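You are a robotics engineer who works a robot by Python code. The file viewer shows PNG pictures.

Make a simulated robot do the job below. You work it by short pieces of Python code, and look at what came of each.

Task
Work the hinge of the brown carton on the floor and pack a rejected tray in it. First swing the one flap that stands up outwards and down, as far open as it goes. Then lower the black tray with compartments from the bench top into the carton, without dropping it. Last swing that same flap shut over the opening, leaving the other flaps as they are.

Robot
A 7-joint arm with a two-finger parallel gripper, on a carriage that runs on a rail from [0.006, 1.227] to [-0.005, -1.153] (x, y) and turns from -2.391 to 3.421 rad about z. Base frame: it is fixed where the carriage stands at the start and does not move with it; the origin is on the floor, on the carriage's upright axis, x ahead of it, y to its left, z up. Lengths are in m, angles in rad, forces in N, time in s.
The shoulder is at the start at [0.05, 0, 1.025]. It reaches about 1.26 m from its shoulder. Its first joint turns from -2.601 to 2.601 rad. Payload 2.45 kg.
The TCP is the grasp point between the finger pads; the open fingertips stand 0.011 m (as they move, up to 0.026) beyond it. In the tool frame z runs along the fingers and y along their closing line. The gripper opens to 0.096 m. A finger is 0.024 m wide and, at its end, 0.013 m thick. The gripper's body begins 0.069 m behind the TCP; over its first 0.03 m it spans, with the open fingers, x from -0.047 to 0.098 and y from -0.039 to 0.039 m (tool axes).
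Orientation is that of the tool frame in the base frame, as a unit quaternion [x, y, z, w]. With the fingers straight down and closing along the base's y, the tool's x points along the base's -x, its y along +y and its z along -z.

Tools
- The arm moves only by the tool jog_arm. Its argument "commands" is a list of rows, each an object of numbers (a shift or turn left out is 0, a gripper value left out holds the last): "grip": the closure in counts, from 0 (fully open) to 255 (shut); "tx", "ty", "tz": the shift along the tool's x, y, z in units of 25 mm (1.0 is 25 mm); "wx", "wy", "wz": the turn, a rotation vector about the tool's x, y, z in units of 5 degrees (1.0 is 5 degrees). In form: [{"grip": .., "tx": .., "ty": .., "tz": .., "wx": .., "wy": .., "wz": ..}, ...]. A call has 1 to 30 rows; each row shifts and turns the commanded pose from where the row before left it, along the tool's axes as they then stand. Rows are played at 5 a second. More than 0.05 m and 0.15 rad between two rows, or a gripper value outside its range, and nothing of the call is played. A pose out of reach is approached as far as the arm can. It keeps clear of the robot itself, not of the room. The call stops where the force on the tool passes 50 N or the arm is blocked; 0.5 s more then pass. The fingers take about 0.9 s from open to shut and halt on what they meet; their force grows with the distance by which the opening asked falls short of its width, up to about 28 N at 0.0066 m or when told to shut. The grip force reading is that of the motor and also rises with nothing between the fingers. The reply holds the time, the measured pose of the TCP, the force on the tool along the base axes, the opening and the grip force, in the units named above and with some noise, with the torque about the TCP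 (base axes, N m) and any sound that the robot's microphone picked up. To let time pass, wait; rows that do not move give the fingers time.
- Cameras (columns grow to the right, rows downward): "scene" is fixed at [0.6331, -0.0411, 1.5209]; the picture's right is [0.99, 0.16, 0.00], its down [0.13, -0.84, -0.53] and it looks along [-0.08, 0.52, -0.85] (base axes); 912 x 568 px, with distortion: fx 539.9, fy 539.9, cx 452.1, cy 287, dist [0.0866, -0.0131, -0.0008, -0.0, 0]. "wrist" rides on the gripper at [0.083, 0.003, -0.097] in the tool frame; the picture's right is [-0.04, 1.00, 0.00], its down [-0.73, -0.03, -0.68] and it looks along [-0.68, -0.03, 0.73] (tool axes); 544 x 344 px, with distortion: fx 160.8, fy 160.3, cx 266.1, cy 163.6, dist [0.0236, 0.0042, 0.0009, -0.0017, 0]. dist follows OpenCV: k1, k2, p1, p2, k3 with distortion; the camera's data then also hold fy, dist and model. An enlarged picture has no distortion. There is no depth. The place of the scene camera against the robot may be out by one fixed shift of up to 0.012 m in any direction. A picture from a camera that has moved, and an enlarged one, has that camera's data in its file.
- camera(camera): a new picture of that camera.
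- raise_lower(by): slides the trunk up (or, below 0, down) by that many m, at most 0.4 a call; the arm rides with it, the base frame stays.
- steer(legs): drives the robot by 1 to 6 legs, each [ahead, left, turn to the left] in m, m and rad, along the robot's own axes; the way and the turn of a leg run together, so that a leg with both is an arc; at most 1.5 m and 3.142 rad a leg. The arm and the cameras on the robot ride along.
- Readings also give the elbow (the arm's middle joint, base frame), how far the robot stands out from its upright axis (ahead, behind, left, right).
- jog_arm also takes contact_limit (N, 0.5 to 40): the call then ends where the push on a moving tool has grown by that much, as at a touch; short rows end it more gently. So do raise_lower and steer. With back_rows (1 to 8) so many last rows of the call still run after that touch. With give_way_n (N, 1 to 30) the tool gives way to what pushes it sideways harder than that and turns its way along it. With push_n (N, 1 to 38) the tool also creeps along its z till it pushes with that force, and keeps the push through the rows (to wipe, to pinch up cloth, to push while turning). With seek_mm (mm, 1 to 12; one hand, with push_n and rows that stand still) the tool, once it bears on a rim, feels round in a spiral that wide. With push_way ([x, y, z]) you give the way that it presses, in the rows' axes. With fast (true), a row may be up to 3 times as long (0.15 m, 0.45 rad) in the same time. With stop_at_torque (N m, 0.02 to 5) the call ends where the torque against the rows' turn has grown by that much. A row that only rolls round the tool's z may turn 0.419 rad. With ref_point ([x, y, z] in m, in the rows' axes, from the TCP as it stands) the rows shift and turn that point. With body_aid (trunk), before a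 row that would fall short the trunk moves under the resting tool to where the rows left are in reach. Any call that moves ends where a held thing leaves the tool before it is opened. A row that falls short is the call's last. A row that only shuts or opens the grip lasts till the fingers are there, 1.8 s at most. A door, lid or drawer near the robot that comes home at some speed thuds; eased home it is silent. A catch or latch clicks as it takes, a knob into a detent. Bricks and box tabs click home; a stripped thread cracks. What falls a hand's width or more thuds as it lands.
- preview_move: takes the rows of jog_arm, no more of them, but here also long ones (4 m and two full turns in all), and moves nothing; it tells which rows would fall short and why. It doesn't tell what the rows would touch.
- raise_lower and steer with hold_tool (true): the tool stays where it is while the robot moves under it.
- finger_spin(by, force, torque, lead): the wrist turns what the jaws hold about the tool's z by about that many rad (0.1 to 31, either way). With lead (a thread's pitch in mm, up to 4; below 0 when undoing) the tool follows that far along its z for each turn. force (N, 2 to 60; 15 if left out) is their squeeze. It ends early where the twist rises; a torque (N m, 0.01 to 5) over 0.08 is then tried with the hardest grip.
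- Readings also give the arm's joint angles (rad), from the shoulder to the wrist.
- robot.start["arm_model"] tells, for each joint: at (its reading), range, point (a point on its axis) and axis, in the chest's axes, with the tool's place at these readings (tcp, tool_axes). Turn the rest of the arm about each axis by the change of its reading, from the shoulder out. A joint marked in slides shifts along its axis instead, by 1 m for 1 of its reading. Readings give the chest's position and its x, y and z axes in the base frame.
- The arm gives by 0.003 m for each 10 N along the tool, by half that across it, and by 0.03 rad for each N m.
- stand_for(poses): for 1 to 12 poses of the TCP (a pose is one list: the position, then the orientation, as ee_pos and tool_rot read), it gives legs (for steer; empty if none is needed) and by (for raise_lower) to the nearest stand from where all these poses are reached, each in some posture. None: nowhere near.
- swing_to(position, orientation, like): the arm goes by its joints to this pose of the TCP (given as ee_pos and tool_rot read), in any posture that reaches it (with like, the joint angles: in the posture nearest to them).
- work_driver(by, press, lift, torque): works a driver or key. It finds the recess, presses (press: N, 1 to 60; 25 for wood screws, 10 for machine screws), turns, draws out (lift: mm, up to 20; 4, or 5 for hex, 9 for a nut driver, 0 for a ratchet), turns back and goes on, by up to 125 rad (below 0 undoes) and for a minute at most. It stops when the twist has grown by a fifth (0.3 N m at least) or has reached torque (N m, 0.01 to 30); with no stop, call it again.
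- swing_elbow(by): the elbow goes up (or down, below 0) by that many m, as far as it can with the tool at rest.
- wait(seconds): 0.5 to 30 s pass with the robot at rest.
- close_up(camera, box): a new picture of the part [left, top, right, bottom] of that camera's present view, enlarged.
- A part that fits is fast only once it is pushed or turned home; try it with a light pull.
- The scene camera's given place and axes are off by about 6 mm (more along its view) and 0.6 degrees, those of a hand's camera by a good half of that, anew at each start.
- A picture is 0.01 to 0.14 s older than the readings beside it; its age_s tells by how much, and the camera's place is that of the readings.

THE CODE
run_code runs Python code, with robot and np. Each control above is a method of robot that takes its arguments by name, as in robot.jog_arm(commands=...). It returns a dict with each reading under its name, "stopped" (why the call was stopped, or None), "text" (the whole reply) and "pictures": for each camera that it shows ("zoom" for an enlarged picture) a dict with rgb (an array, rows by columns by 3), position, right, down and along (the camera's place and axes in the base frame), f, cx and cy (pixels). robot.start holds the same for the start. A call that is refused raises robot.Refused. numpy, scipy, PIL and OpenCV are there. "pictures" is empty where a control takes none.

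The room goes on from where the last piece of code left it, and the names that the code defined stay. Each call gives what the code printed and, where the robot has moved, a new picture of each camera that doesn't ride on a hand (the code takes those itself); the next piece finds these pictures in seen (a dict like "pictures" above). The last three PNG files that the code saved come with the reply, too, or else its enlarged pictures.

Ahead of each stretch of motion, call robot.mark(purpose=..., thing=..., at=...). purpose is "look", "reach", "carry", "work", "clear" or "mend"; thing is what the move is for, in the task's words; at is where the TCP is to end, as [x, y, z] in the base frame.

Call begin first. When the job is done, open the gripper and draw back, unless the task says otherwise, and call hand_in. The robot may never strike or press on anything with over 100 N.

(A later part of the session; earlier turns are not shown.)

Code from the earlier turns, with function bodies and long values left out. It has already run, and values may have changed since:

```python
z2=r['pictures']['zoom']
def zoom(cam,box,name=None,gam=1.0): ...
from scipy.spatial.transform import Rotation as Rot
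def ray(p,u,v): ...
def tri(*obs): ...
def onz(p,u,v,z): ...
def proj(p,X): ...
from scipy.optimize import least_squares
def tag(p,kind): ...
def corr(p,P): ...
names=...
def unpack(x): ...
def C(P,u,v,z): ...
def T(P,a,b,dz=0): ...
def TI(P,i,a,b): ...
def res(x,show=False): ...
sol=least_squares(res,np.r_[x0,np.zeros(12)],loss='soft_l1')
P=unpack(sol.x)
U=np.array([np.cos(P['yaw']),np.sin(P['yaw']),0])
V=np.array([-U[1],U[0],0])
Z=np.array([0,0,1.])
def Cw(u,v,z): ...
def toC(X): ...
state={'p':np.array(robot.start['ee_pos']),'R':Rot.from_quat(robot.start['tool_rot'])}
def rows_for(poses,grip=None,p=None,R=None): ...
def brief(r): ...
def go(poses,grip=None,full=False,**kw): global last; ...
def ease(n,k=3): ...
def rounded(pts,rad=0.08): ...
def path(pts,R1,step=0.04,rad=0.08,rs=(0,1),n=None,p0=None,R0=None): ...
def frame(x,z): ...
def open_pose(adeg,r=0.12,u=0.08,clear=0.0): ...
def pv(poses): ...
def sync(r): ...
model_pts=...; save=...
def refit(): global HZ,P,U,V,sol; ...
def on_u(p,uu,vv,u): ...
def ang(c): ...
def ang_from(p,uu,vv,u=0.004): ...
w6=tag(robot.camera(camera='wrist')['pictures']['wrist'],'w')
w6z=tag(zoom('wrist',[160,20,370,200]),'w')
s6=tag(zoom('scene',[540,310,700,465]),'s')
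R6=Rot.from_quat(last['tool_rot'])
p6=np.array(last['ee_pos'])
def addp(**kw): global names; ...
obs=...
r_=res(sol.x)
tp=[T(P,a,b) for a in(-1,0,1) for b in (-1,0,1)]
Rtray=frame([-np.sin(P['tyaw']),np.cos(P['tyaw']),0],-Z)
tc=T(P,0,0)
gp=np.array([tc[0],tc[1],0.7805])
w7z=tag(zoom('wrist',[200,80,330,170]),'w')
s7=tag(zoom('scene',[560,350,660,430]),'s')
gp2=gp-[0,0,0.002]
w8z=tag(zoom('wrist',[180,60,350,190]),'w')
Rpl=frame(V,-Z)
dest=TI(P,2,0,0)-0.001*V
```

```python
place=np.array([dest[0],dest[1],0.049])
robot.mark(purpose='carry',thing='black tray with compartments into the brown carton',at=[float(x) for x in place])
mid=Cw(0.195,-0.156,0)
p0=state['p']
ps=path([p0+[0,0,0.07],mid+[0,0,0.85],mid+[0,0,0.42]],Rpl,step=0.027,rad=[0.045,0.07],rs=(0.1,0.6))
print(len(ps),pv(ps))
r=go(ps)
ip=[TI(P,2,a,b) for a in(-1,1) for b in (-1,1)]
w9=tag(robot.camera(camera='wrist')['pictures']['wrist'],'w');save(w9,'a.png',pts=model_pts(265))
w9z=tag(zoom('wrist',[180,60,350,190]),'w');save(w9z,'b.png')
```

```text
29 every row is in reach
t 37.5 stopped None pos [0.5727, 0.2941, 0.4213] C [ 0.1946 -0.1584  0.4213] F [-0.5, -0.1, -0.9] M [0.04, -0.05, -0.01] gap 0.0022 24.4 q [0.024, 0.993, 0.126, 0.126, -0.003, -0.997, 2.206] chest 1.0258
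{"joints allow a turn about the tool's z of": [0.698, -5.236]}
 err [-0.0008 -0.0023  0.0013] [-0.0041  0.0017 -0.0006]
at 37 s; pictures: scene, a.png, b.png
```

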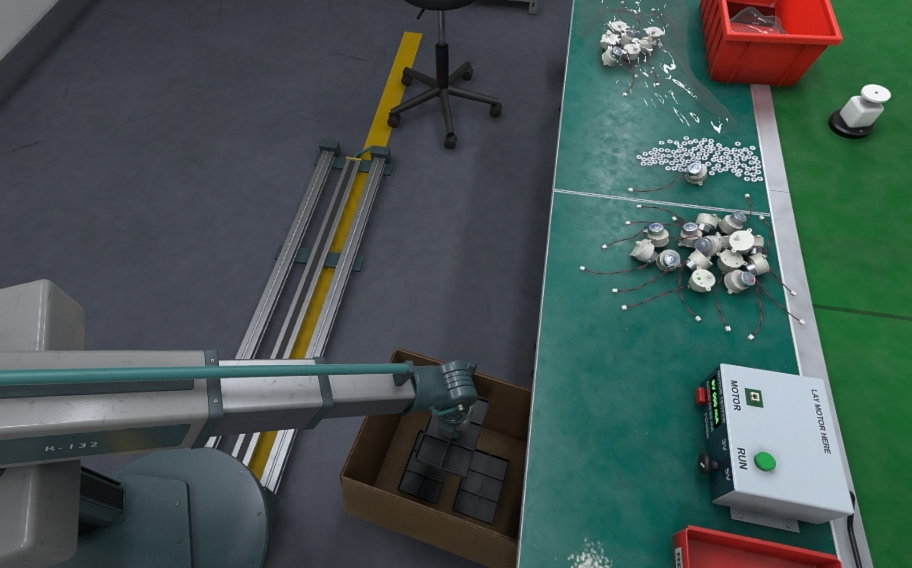

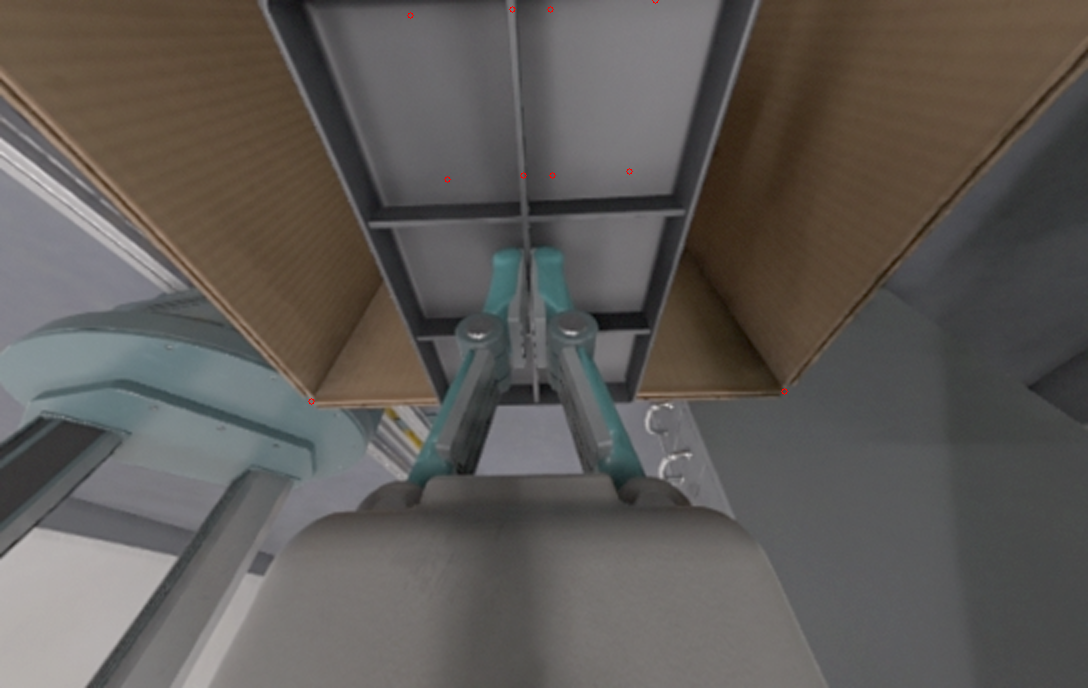

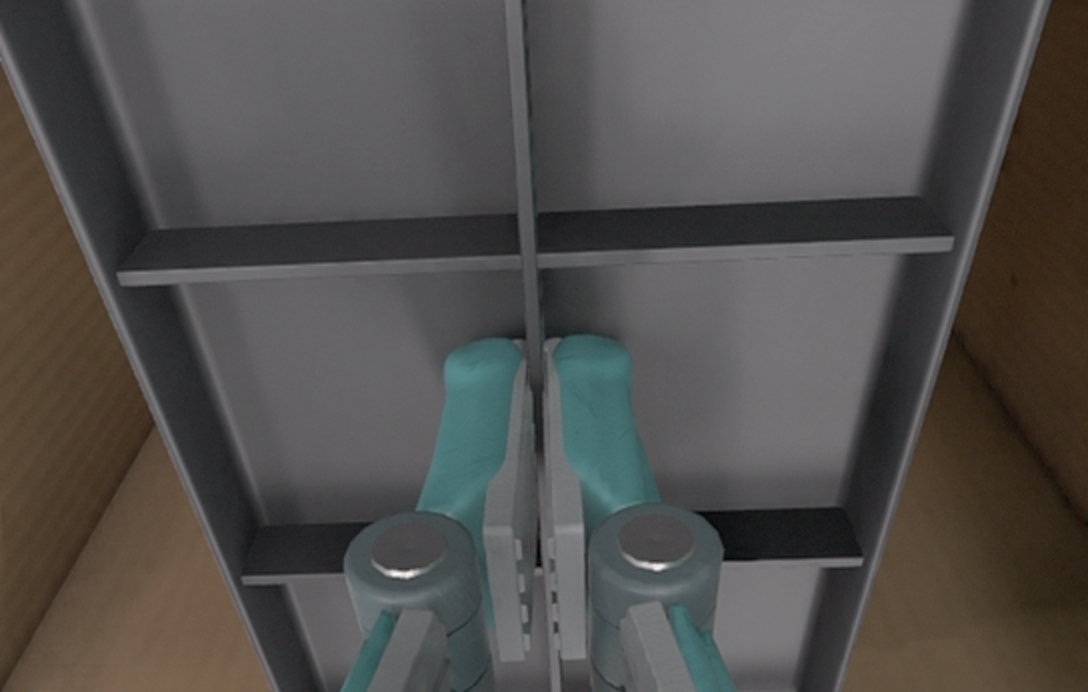

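```python
ps=path([mid+[0,0,0.36],np.array([place[0],place[1],0.18]),np.array([place[0],place[1],0.066])],Rpl,step=0.022,rad=[0.05,0.06])
print(len(ps),pv(ps))
r=go(ps)
s10=tag(zoom('scene',[330,400,550,560]),'s');save(s10,'a.png',scale=1,pts=ip)
if not r['stopped'] and np.linalg.norm(r['ft_force'])<4:
    r=go([(np.array([place[0],place[1],z]),Rpl) for z in np.arange(0.064,0.0395,-0.002)],contact_limit=3)
    s11=tag(zoom('scene',[330,400,550,560]),'s');save(s11,'b.png',scale=1,pts=ip)
w10=tag(robot.camera(camera='wrist')['pictures']['wrist'],'w');save(w10,'c.png',pts=model_pts(265))
```

```text
20 every row is in reach
t 41.9 stopped None pos [0.6546, 0.2816, 0.0664] C [ 0.2774 -0.1577  0.0664] F [0.2, 0.1, -1.2] M [-0.01, 0.02, 0.05] gap 0.0022 24.1 q [0.096, 0.728, 0.267, 0.267, -0.007, -0.726, 2.143] chest 1.0258
{"joints allow a turn about the tool's z of": [0.873, -5.061]}
 err [ 0.0019 -0.0019  0.0004] [-0.0046 -0.0039 -0.0049]
t: 44.5
ee_pos: [0.6554, 0.2814, 0.0517]
tool_rot: [0.763, 0.646, 0.002, 0.001]
ft_force: [-1.1, 0.1, -0.2]
moment: [0.09, -0.01, 0.01]
finger_gap: 0.0022
gripper_force: 24.6
joint angles: [0.098, 0.719, 0.272, 0.272, -0.003, -0.716, 2.138]
elbow: [0.5922, 0.2541, 0.3429]
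joints allow a turn about the tool's z of: [0.873, -5.061]
trunk travel left (down, up): [-0.53, 0.18]
robot x, y, heading: [-0.004, 0.001, 0.502]
stands out: [0.797, 0.762, 1.319, 1.254]
chest position: [-0.0002, 0.0002, 1.0258]
chest axes: [[0.8792, 0.4765, 0.0], [-0.4765, 0.8792, 0.0], [0.0, 0.0, 1.0]]
stopped in row 10: the force on the tool changed by as much as was asked; the commanded pose now lies on the row's line, as far along as the tool got
{"joints allow a turn about the tool's z of": [0.873, -5.061], 'stopped in row 10': "the force on the tool changed by as much as was asked; the commanded pose now lies on the row's line, as far along as the tool got"}
 err [ 0.0027 -0.0021  0.0117] [ 0.0011 -0.0043 -0.0049]
at 44 s; pictures: scene, a.png, b.png, c.png
```

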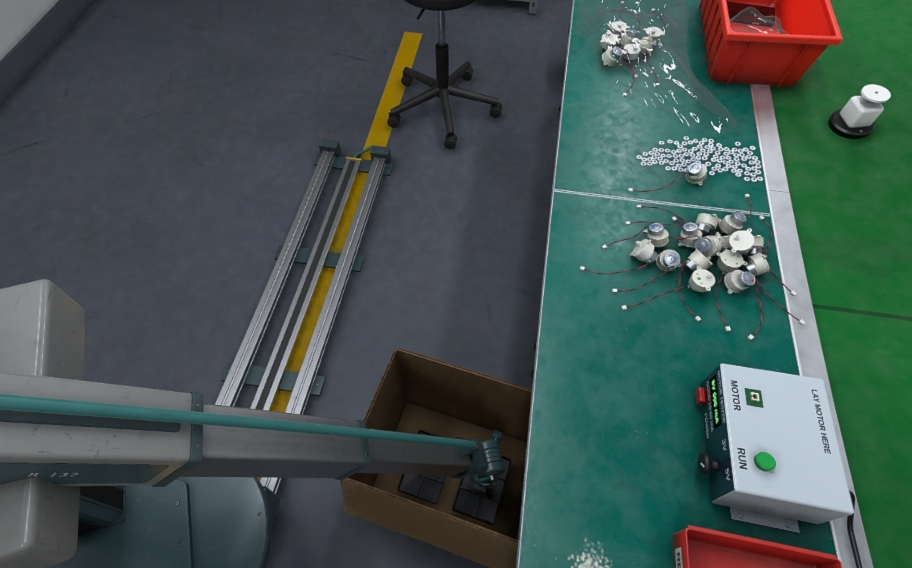

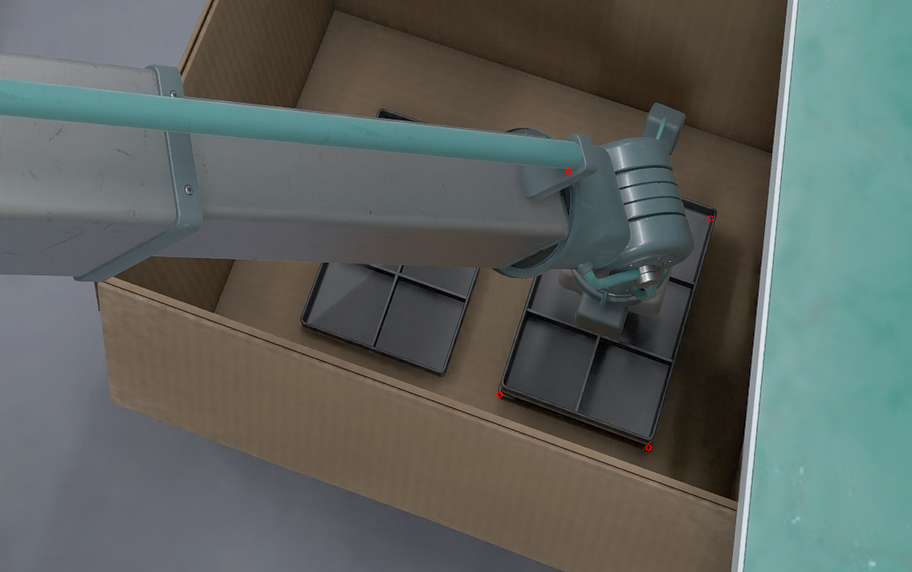

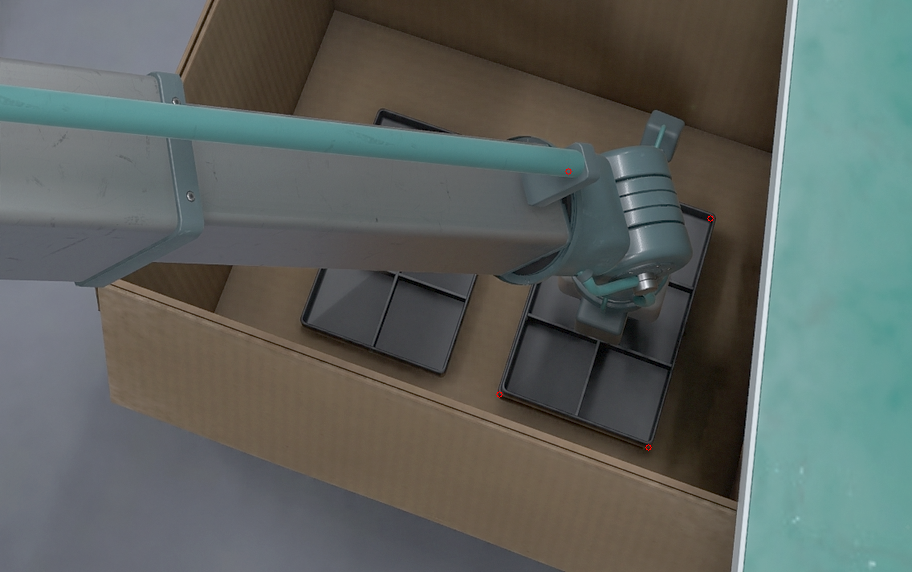

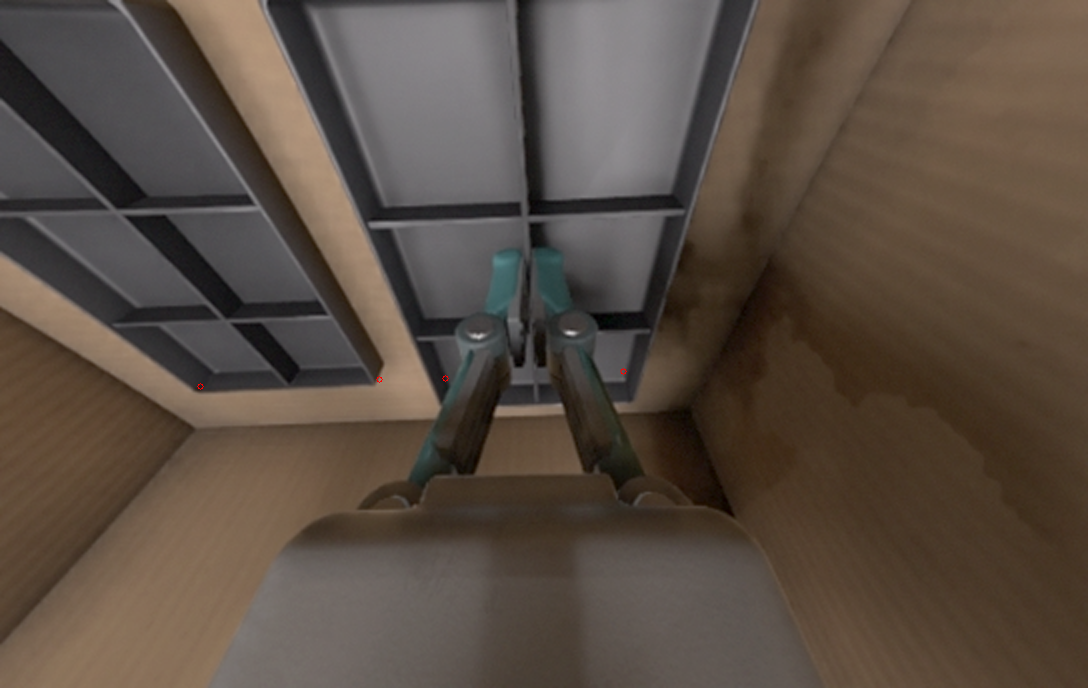

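```python
p0=state['p'];R0=state['R']
out=Cw(0.19,-0.13,0.50)
robot.mark(purpose='clear',thing='black tray with compartments in the carton',at=[float(x) for x in out])
ps=[(p0,R0)]*2+path([p0+[0,0,0.15],out],R0,step=0.036,rad=0.08)
r=go(ps,grip=140)
w11=tag(robot.camera(camera='wrist')['pictures']['wrist'],'w');save(w11,'a.png',pts=model_pts(265))
s12=tag(zoom('scene',[330,400,550,560]),'s');save(s12,'b.png',scale=1,pts=ip)
AM=robot.start['arm_model']
def fk(q,head,zs):
    p=np.array(AM['tcp']);R=Rot.from_matrix(np.array(AM['tool_axes']).T)
    for i in range(6,-1,-1):
        ax=np.array(AM['axis'][i]);pt=np.array(AM['point'][i]);d=q[i]-AM['at'][i]
        if AM['slides'][i]: p=p+ax*d
        else: Q=Rot.from_rotvec(ax*d);p=pt+Q.apply(p-pt);R=Q*R
    H=Rot.from_rotvec([0,0,head]);return H.apply(p)+[0,0,zs],H*R
def ik(p,R,head,zs,q0):
    def f(x):
        a,B=fk([x[0],x[1],x[2],x[2],x[3],x[4],x[5]],head,zs);return np.r_[a-p,0.3*(B*R.inv()).as_rotvec()]
    x=least_squares(f,[q0[0],q0[1],q0[2],q0[4],q0[5],q0[6]]).x;return np.array([x[0],x[1],x[2],x[2],x[3],x[4],x[5]])
def side_R(yaw_deg,pitch_deg):
    y,p=np.radians([yaw_deg,pitch_deg]);h=np.cos(y)*U-np.sin(y)*V
    return frame(-np.sin(p)*h-np.cos(p)*Z,np.cos(p)*h-np.sin(p)*Z)
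for head,zs in ((1.05,0.83),):
    q=np.array(last['joint angles']);Ht=Rot.from_rotvec([0,0,head-0.497])
    pa=Ht.apply(state['p'])+[0,0,zs-1.0258];Ra=Ht*state['R'];print(toC(pa))
    seq=path([Cw(-0.05,0.065,0.21)],side_R(28,0),p0=pa,R0=Ra)[::3]+[(Cw(-0.01,0.04,0.21),side_R(28,0)),(Cw(0.005,0.08,0.22),side_R(0,0)),(Cw(0.005,0.15,0.34),side_R(0,0)),(Cw(0.005,0.04,0.48),side_R(0,10)),(Cw(0.005,-0.09,0.38),side_R(0,20))]
    for p,R in seq:
        q=ik(p,R,head,zs,q);print(toC(p),q,'steep',round(90-np.degrees(q[1]),1))
```

```text
t 49.2 stopped None pos [0.5715, 0.3238, 0.4984] C [ 0.1886 -0.1293  0.4984] F [-0.2, 0.3, -0.4] M [0.0, 0.01, -0.01] gap 0.0428 0.1 q [-0.023, 1.1, 0.11, 0.11, -0.003, -1.096, 2.257] chest 1.0258
{"joints allow a turn about the tool's z of": [0.698, -5.236]}
 err [-0.0012  0.0009 -0.0016] [0. 0. 0.]
[-0.1021  0.0786  0.3042]
[-0.101   0.0783  0.3022] [-0.0274  1.0986  0.1123  0.1123 -0.0359 -1.1084  2.2681] steep 27.1
[-0.0916  0.0759  0.2852] [-0.1014  1.0798  0.1298  0.1298 -0.3058 -1.2359  2.3734] steep 28.1
[-0.0799  0.0728  0.2641] [-0.1785  1.0297  0.1551  0.1551 -0.5958 -1.4133  2.44  ] steep 31.0
[-0.0683  0.0698  0.2431] [-0.2331  0.9573  0.1823  0.1823 -0.8625 -1.5938  2.4484] steep 35.2
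[-0.0567  0.0667  0.222 ] [-0.2605  0.8713  0.2094  0.2094 -1.132  -1.7642  2.4067] steep 40.1
[-0.05   0.065  0.21 ] [-0.2623  0.8191  0.2241  0.2241 -1.2966 -1.853   2.3616] steep 43.1
[-0.01  0.04  0.21] [-0.1966  0.8042  0.217   0.217  -1.3411 -1.8031  2.3643] steep 43.9
[0.005 0.08  0.22 ] [-0.1969  0.7612  0.1914  0.1914 -1.6895 -1.4586  2.387 ] steep 46.4
[0.005 0.15  0.34 ] [-0.2144  0.9251  0.1772  0.1772 -1.659  -1.4546  2.2216] steep 37.0
[0.005 0.04  0.48 ] [-0.179   1.0481  0.083   0.083  -1.5071 -1.3281  2.0697] steep 29.9
[ 0.005 -0.09   0.38 ] [-0.0998  0.8378  0.051   0.051  -1.4695 -1.15    2.236 ] steep 42.0
at 49 s; pictures: scene, a.png, b.png
```

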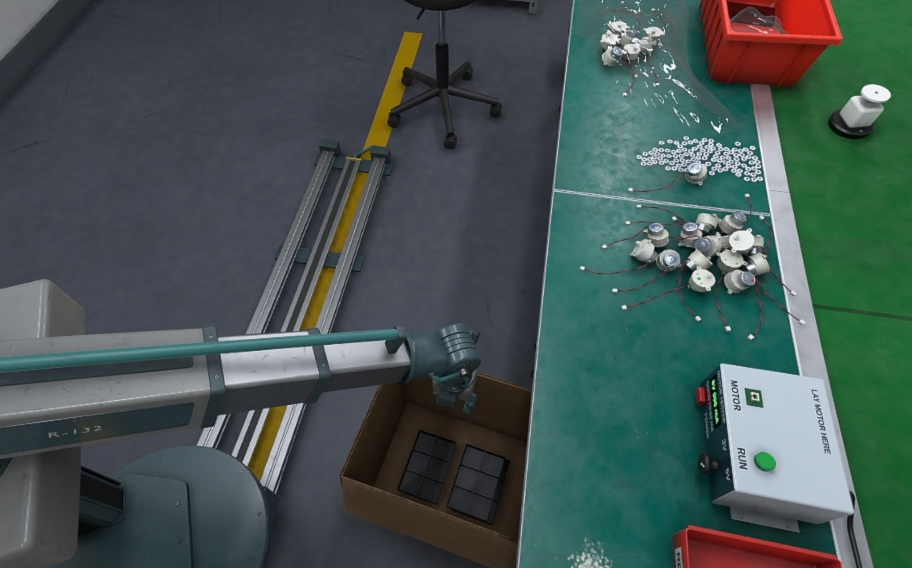

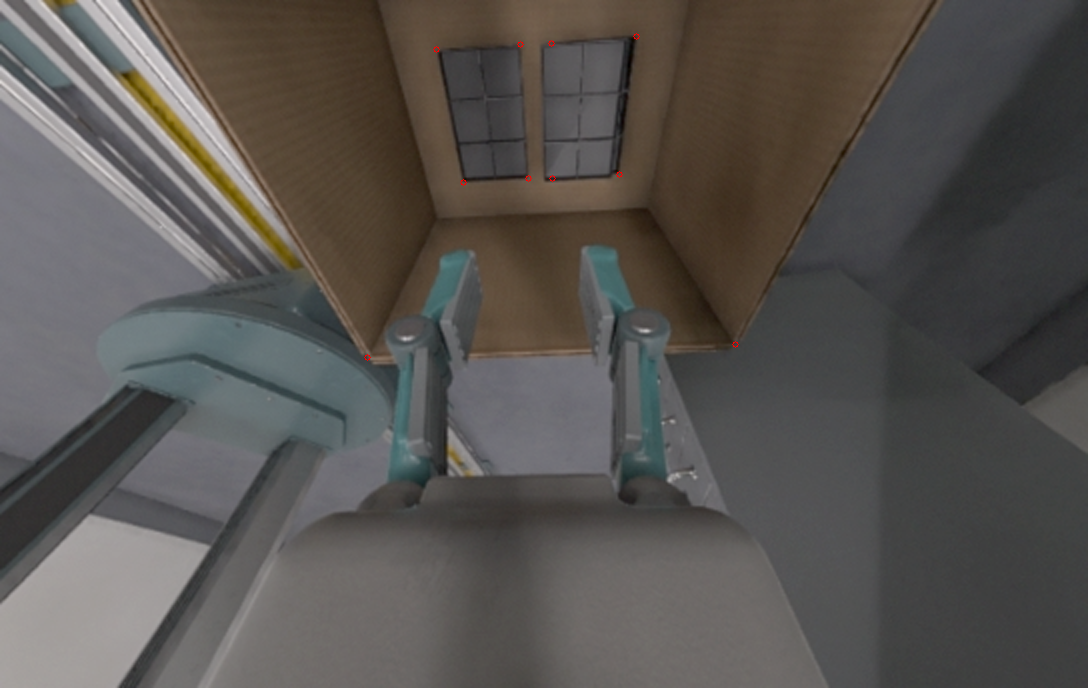

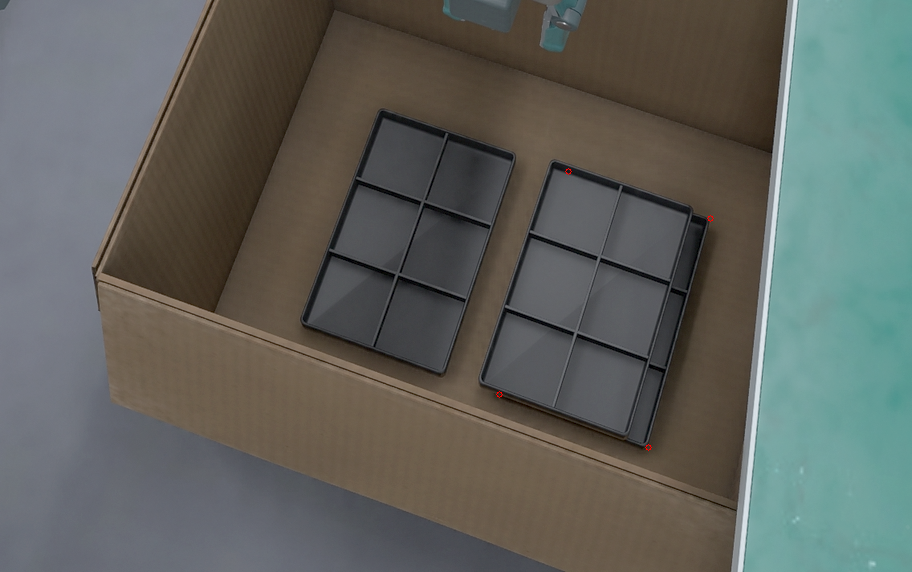

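```python
print(last['text'])
s13=tag(zoom('scene',[430,435,525,530]),'s');save(s13,'a.png',scale=1,gam=0.5)
w12=tag(zoom('wrist',[255,10,335,100]),'w');save(w12,'b.png',scale=2,gam=0.5)
```

```text
t: 49.2
ee_pos: [0.5715, 0.3238, 0.4984]
tool_rot: [0.763, 0.646, 0.002, 0.001]
ft_force: [-0.2, 0.3, -0.4]
moment: [0.0, 0.01, -0.01]
finger_gap: 0.0428
gripper_force: 0.1
joint angles: [-0.023, 1.1, 0.11, 0.11, -0.003, -1.096, 2.257]
elbow: [0.4947, 0.2796, 0.7606]
joints allow a turn about the tool's z of: [0.698, -5.236]
trunk travel left (down, up): [-0.53, 0.18]
robot x, y, heading: [-0.004, 0.001, 0.502]
stands out: [0.797, 0.762, 1.319, 1.254]
chest position: [-0.0002, 0.0002, 1.0258]
chest axes: [[0.8792, 0.4765, 0.0], [-0.4765, 0.8792, 0.0], [0.0, 0.0, 1.0]]
at 49 s; pictures: a.png, b.png
```

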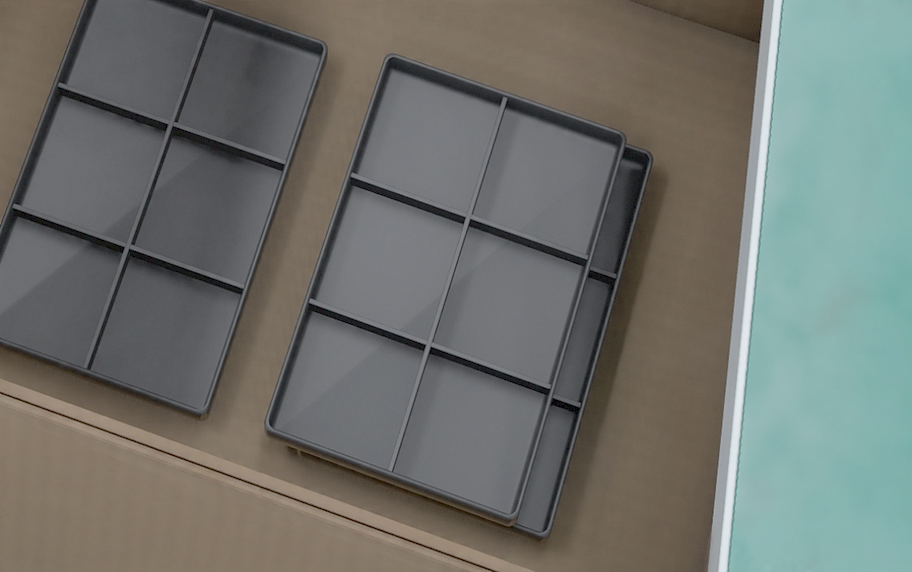

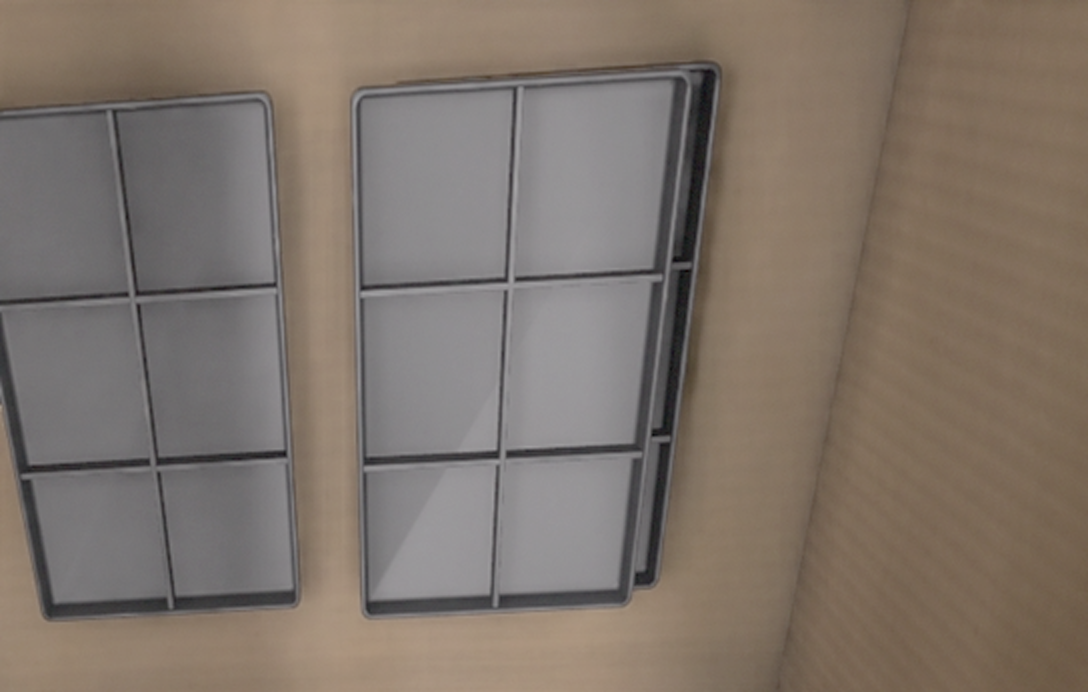

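```python
tipo=np.array([0,-0.0214,0.0245])   # pad's tip edge of the wall-side finger, tool frame
def tip_pose(u,v,z,yaw,pitch=0):
    R=side_R(yaw,pitch);return Cw(u,v,z)-R.apply(tipo),R
pre2=tip_pose(-0.022,0.020,0.209,28)
robot.mark(purpose='reach',thing='opened flap of the brown carton: its lower corner',at=[float(x) for x in pre2[0]])
r=robot.steer(legs=[[0,0,0.57]]);brief(r);print(r['robot x, y, heading'])
c=toC(r['ee_pos'])
if not r['stopped'] and c[0]<-0.085 and c[1]>0.06:
    r=robot.raise_lower(by=-0.21);brief(r);sync(r)
    ps=path([pre2[0]-0.03*pre2[1].apply([0,0,1])+[0,0,0.005],pre2[0]],pre2[1],rad=0.025,rs=(0,0.85))
    t=pv(ps);print(len(ps),t)
    if t.startswith('every'):
        r=go(ps)
        w13=tag(robot.camera(camera='wrist')['pictures']['wrist'],'w');save(w13,'a.png',pts=model_pts(265)[:6])
        w13z=tag(zoom('wrist',[195,75,315,165]),'w');save(w13z,'b.png',pts=model_pts(265)[:6]+[Cw(0,0,z) for z in (0.18,0.2,0.22)])
```

```text
t 51.3 stopped None pos [0.3018, 0.5844, 0.4987] C [-0.1193  0.0848  0.4987] F [0.3, -0.2, -0.7] M [0.0, -0.03, 0.0] gap 0.0428 0.0 q [-0.023, 1.1, 0.11, 0.11, -0.003, -1.096, 2.257] chest 1.0258
[0.0009, -0.0023, 1.073]
t 54.2 stopped None pos [0.3009, 0.5851, 0.2914] C [-0.1203  0.0853  0.2914] F [0.4, 0.1, 0.1] M [0.01, -0.02, -0.02] gap 0.0428 0.1 q [-0.023, 1.101, 0.11, 0.11, -0.003, -1.098, 2.257] chest 0.8143
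18 every row is in reach
t 58.2 stopped None pos [0.3807, 0.5363, 0.2077] C [-0.0337  0.0499  0.2077] F [-0.1, -0.1, 0.4] M [-0.04, 0.02, -0.01] gap 0.0428 0.1 q [-0.208, 0.819, 0.216, 0.216, -1.318, -1.833, 2.358] chest 0.8146
{"joints allow a turn about the tool's z of": [0.524, -5.236]}
 err [-0.0002 -0.0005 -0.0013] [-0.      0.     -0.0012]
at 58 s; pictures: scene, a.png, b.png
```

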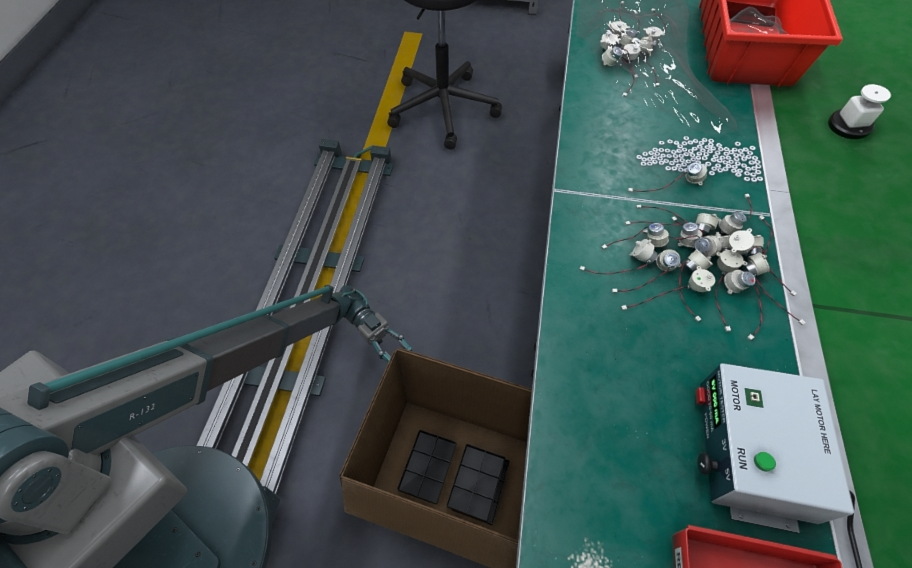

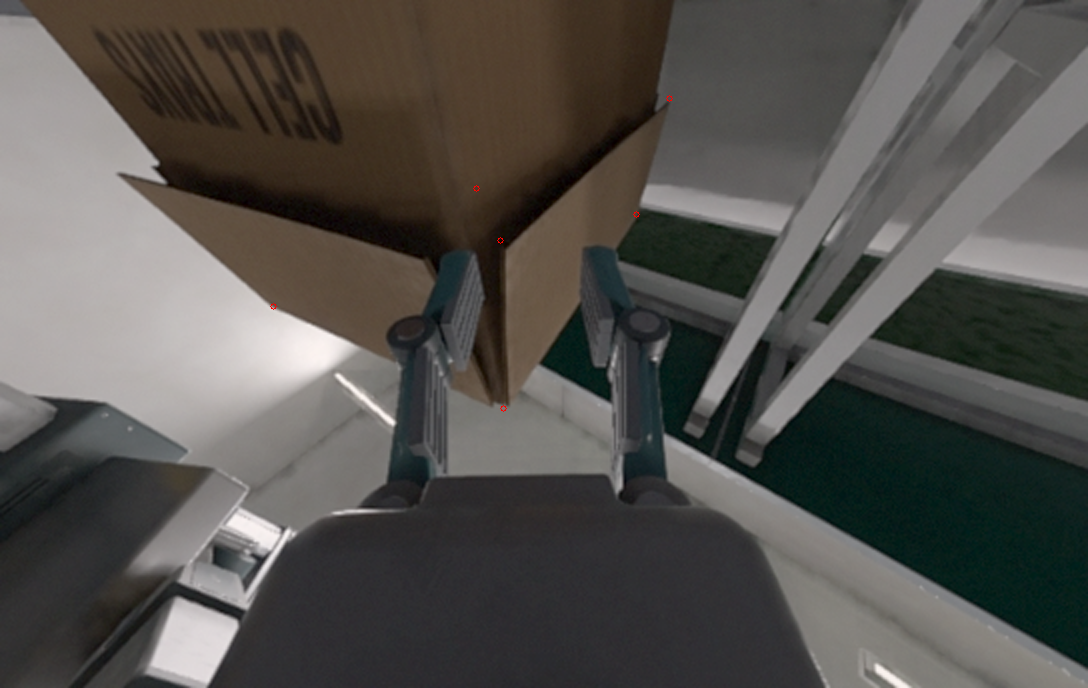

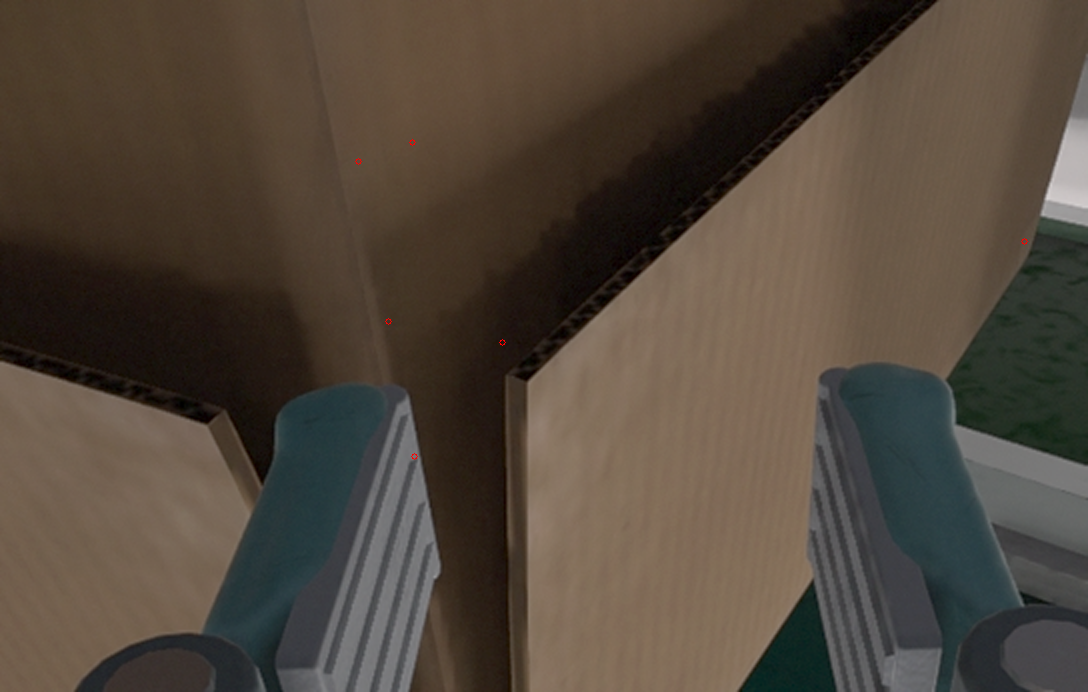

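```python
w13a=tag(zoom('wrist',[205,95,275,145]),'w');save(w13a,'a.png',gam=0.45)
w13b=tag(zoom('wrist',[220,165,290,215]),'w');save(w13b,'b.png',gam=0.45)
w13c=tag(zoom('wrist',[290,35,370,115]),'w');save(w13c,'c.png',gam=0.5)
rr=[robot.camera(camera='wrist') for i in range(5)]
print([x.get('ee_pos') for x in rr],[x['pictures']['wrist']['position'] for x in rr])
```

```text
[None, None, None, None, None] [array([0.3067, 0.5977, 0.123 ]), array([0.3067, 0.5977, 0.123 ]), array([0.3067, 0.5977, 0.123 ]), array([0.3067, 0.5977, 0.123 ]), array([0.3067, 0.5977, 0.123 ])]
at 58 s; pictures: a.png, b.png, c.png
```

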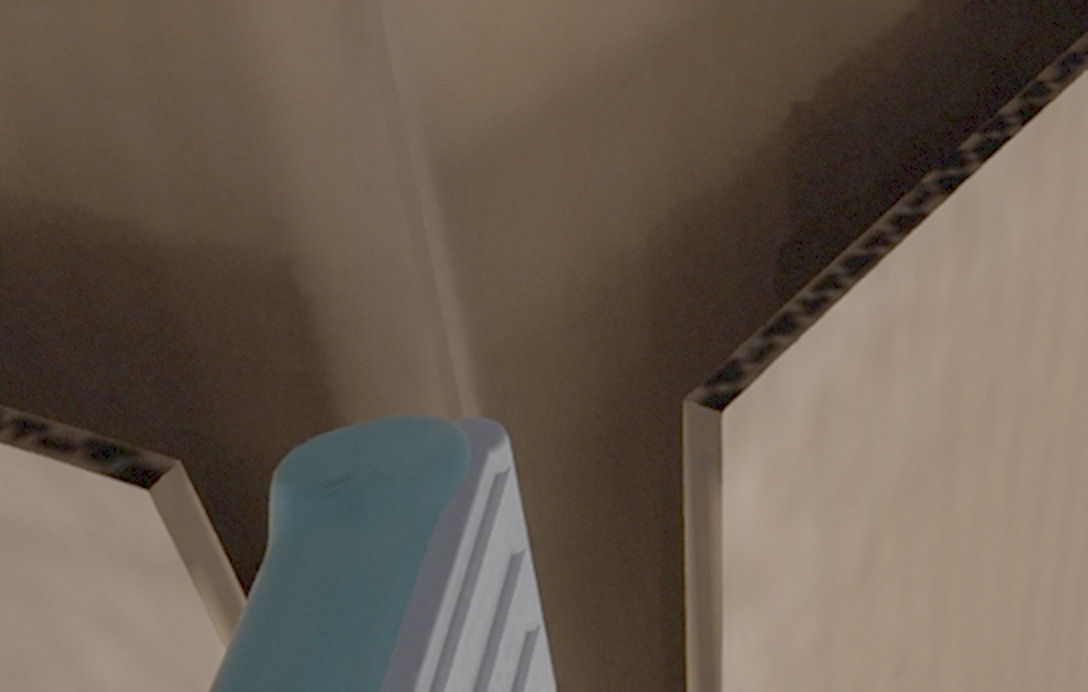

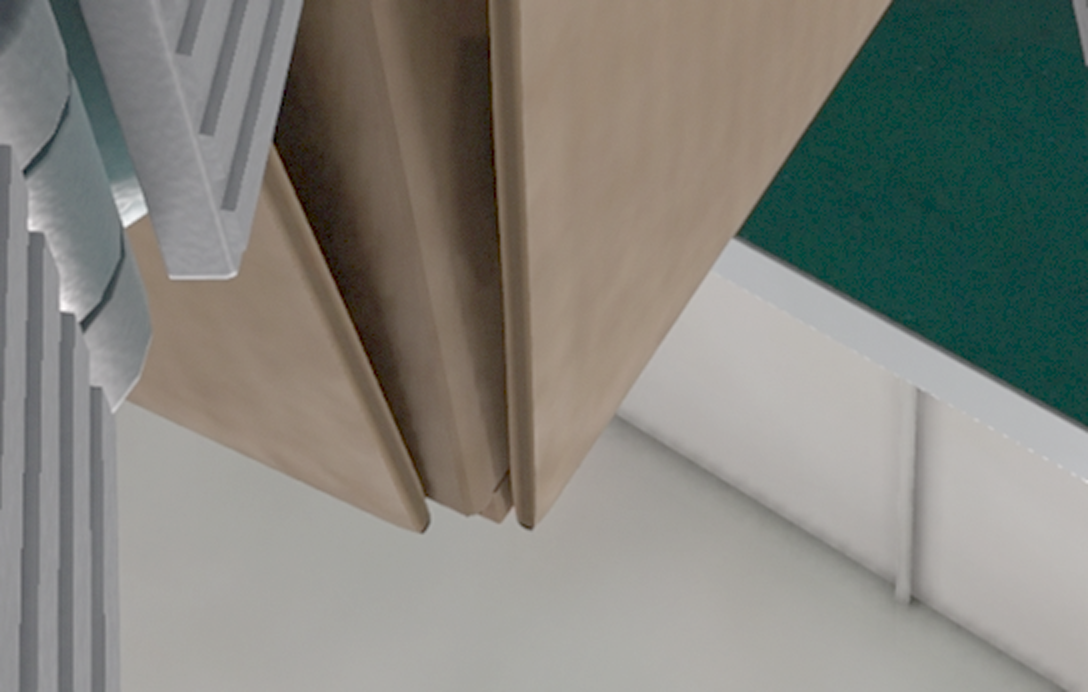

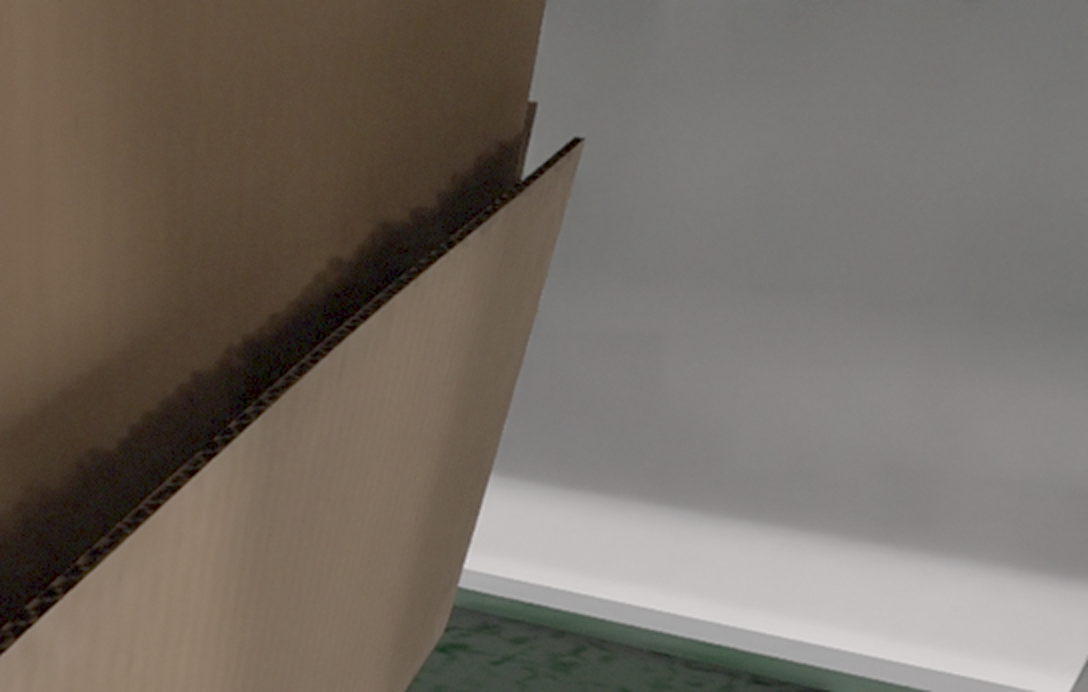

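```python
R13=Rot.from_quat(last['tool_rot']);p13=np.array(last['ee_pos'])
def h(x): return (x+0.5)/2-0.5
def loc(y):
    du,dv,dz,dyaw,a,ins,th,off,F,aS=y[:10]
    def K(u,v,z): return Cw(du+u-dyaw*v,dv+v+dyaw*u,z+dz)
    H=P['H']
    def fl(u,r,t): return K(u,off+r*np.sin(a)+t*np.cos(a),H-r*np.cos(a)+t*np.sin(a))
    def sf(v,r,t): return K(-(off+r*np.sin(aS)+t*np.cos(aS)),v,H-r*np.cos(aS)+t*np.sin(aS))
    return K,fl,sf
def res2(y,show=False):
    du,dv,dz,dyaw,a,ins,th,off,F,aS=y[:10];K,fl,sf=loc(y);L=P['L'];W=P['W']
    PP=dict(P);PP['cw']=P['cw']+np.r_[0,0,0,y[10:13]]
    O=[(w13a,684,398,fl(ins,F,0)),(w13a,723,411,fl(ins,F,th)),(w13c,574,137,fl(L-ins,F,0)),(w13c,585,140,fl(L-ins,F,th)),(w13c,443,632,fl(L-ins,0,th)),
       (w13b,537,527,fl(ins,0,th)),(w13b,514,520,fl(ins,0,0)),(w13b,471,516,K(0,0,P['H']-0.004)),
       (w13a,180,460,sf(-ins-0.002,F,0)),(w13a,150,489,sf(-ins-0.002,F,th)),(w13,118,174,sf(-W+ins+0.002,F,th)),(w13,268,304,sf(-W+ins+0.002,0.003,th)),(w13b,420,534,sf(-ins-0.002,0.003,th))]
    r=[]
    for p,u,v,X in O:
        q=corr(p,PP);e=proj(q,X)-[h(u),h(v)];d=(X-q['position'])@q['along'];r+=list(e/np.hypot(0.7,0.0008*p['f']/d))
    for p,u,v in ((w13a,378,0),(w13a,461,410),(w13b,368,0),(w13z,302,0)):
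        q=corr(p,PP);A=proj(q,K(0,0,0.15));B=proj(q,K(0,0,0.35));n=np.array([-(B-A)[1],(B-A)[0]]);n/=np.linalg.norm(n)
        r.append((np.array([h(u),h(v)])-A)@n/(0.0005*p['f']/0.16))
    r+=[du/0.004,(dv+0.001)/0.004,dz/0.002,dyaw/0.005,(ins-0.004)/0.001,(F-0.151)/0.002,(off-0.001)/0.001]+list(y[10:13]/0.003)
    if show: print(np.round(r,1))
    return np.array(r)
s2=least_squares(res2,[0,0,0,0,0.09,0.004,0.004,0.001,0.15,0.165,0,0,0]);res2(s2.x,True)
print(s2.x,np.sqrt(np.diag(np.linalg.inv(s2.jac.T@s2.jac))))
K,fl,sf=loc(s2.x);y=s2.x
print('corner',toC(K(0,0,0.21)),'flap back corner',toC(fl(y[5],y[8],0)),'at r=.132',toC(fl(y[5],0.132,0)),'angle',270-np.degrees(y[4]))
# finger outline in the tool frame from the picture
def on_x(p,u,v,x):
    o,d=ray(corr(p,P),h(u),h(v));o=R13.inv().apply(o-p13);d=R13.inv().apply(d);return o+d*(x-o[0])/d[0]
for nm,pp,u,v,x in (('pad tip lo',w13a,508,425,0.012),('back tip',w13a,275,465,0.010),('back side',w13a,270,530,0.009),('pad tip hi',w13z,440,570,-0.011),('other pad lo',w13z,819,374,0.012),('other pad hi',w13z,807,548,-0.011)):
    t=on_x(pp,u,v,x);print(nm,t,toC(p13+R13.apply(t)))
```

```text
[ 0.3 -1.9  0.1 -1.9  0.7 -0.7  0.6 -1.1 -1.1 -1.2 -1.7  0.5 -1.5 -0.2
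 -0.4  0.3  0.8  1.8  0.9  1.7  1.7  0.8 -0.1  2.8 -2.6  1.1  0.4  0.1
 -0.3  1.3 -0.  -0.4 -0.  -0.1 -0.1 -1.   1.   1.4  0.6 -0.6]
[-0.0002 -0.0024 -0.0001 -0.0005  0.1063  0.0039  0.003   0.002   0.149
  0.1303  0.0041  0.0018 -0.0018] [0.0009 0.0008 0.0011 0.0028 0.0046 0.0005 0.0005 0.0006 0.0008 0.0052
 0.0018 0.0022 0.0021]
corner [-0.0002 -0.0024  0.2099] flap back corner [0.0037 0.0154 0.2035] at r=.132 [0.0037 0.0136 0.2203] angle 263.90910239616176
pad tip lo [ 0.012  -0.0217  0.0285] [-0.0188  0.0173  0.1957]
back tip [ 0.01   -0.0365  0.0283] [-0.0259  0.0044  0.1977]
back side [ 0.009  -0.0359  0.0225] [-0.0308  0.0077  0.1987]
pad tip hi [-0.011  -0.0213  0.0258] [-0.021   0.0189  0.2187]
other pad lo [0.012  0.0231 0.0282] [0.002  0.057  0.1957]
other pad hi [-0.011   0.023   0.0276] [0.0014 0.0572 0.2187]
at 58 s; pictures: none, as the robot has not moved
```

```python
p0=state['p'];R0=state['R']
ps=[(p0+e*(0.0225*U)+min(1,1.25*e)*(-0.0065*V),R0) for e in np.linspace(0,1,7)[1:]]
r=go(ps,contact_limit=2.5)
w14=tag(zoom('wrist',[195,85,295,160]),'w');save(w14,'a.png',gam=0.45,pts=[K(0,0,0.196),K(0,0,0.22),fl(y[5],y[8],0),fl(y[5],0.132,0)])
```

```text
t 59.9 stopped None pos [0.4023, 0.5269, 0.2052] C [-0.0109  0.0441  0.2052] F [0.7, 1.0, -0.6] M [0.01, 0.02, -0.02] gap 0.0428 0.3 q [-0.171, 0.815, 0.215, 0.215, -1.344, -1.805, 2.354] chest 0.8146
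{"joints allow a turn about the tool's z of": [0.524, -5.236]}
 err [ 0.0002  0.0002 -0.0038] [ 0.0022 -0.0022 -0.0007]
at 60 s; pictures: scene, a.png
```

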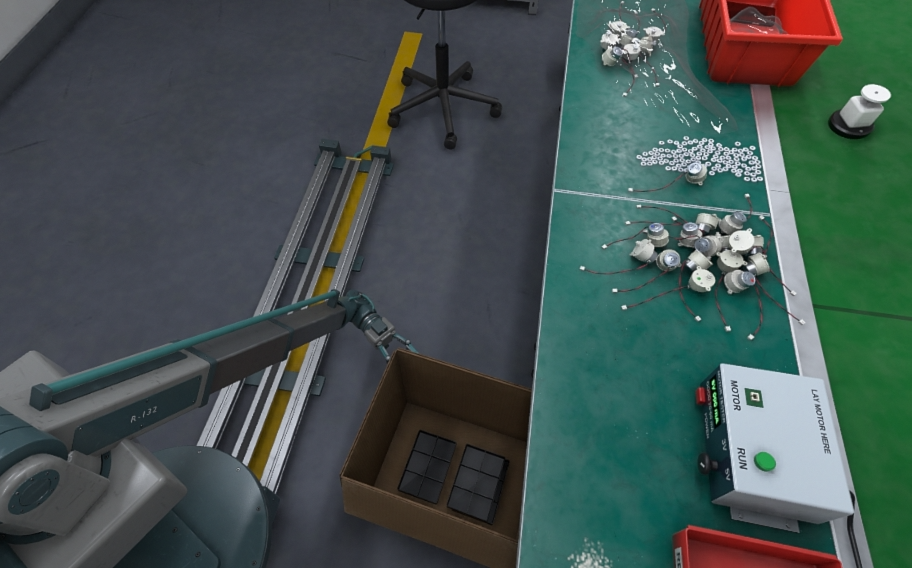

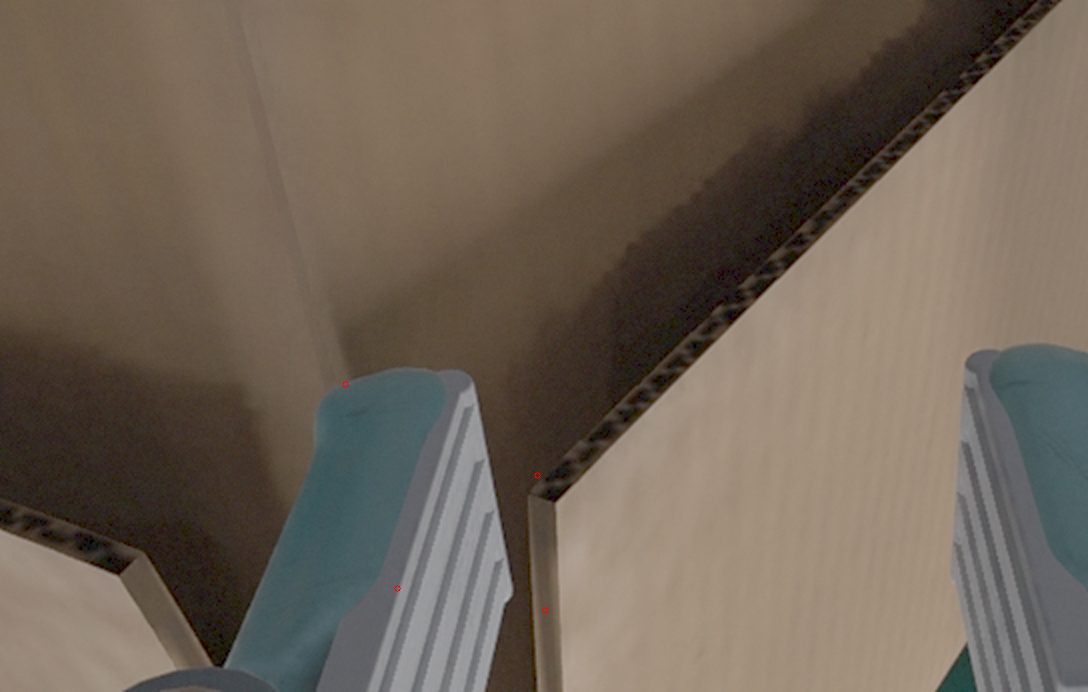

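```python
robot.mark(purpose='work',thing='opened flap of the brown carton: swing it shut over the opening',at=[float(x) for x in Cw(0.004,-0.095,0.372)])
def tipC(): return toC(state['p']+state['R'].apply(tipo))
t0=tipC();print(t0)
ps=[tip_pose(t0[0]+du,t0[1]+dv,t0[2]+dz,yw) for du,dv,dz,yw in [(0.003,0,0,28),(0.006,0.0003,0,28),(0.009,0.001,0,27),(0.012,0.003,0,25),(0.015,0.006,0.001,23),(0.017,0.009,0.003,21)]]
r=go(ps,contact_limit=3)
w15=tag(zoom('wrist',[195,85,315,175]),'w');save(w15,'a.png',gam=0.45,pts=[K(0,0,0.196),K(0,0,0.22),fl(y[5],y[8],0),fl(y[5],0.132,0)])
s15=tag(zoom('scene',[360,322,450,382]),'s');save(s15,'b.png',scale=1,pts=[K(0,0,P['H'])])
```

```text
[0.0005 0.0135 0.209 ]
t: 61.3
ee_pos: [0.4087, 0.5244, 0.2071]
tool_rot: [0.222, 0.671, -0.222, 0.672]
ft_force: [-0.4, 0.6, -0.4]
moment: [0.0, 0.0, 0.01]
finger_gap: 0.0428
gripper_force: 0.1
joint angles: [-0.164, 0.813, 0.213, 0.213, -1.36, -1.792, 2.351]
elbow: [0.2099, 0.5862, 0.2765]
joints allow a turn about the tool's z of: [0.524, -5.236]
trunk travel left (down, up): [-0.321, 0.389]
robot x, y, heading: [0.0009, -0.0023, 1.075]
stands out: [1.324, 1.259, 0.786, 0.751]
chest position: [-0.0003, 0.0006, 0.8145]
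chest axes: [[0.4763, 0.8793, 0.0], [-0.8793, 0.4763, 0.0], [0.0, 0.0, 1.0]]
stopped in row 4: the force on the tool changed by as much as was asked; the commanded pose now lies on the row's line, as far along as the tool got
{"joints allow a turn about the tool's z of": [0.524, -5.236], 'stopped in row 4': "the force on the tool changed by as much as was asked; the commanded pose now lies on the row's line, as far along as the tool got"}
 err [-0.0078 -0.0075 -0.0049] [-0.0004 -0.0014 -0.1113]
at 61 s; pictures: scene, a.png, b.png
```

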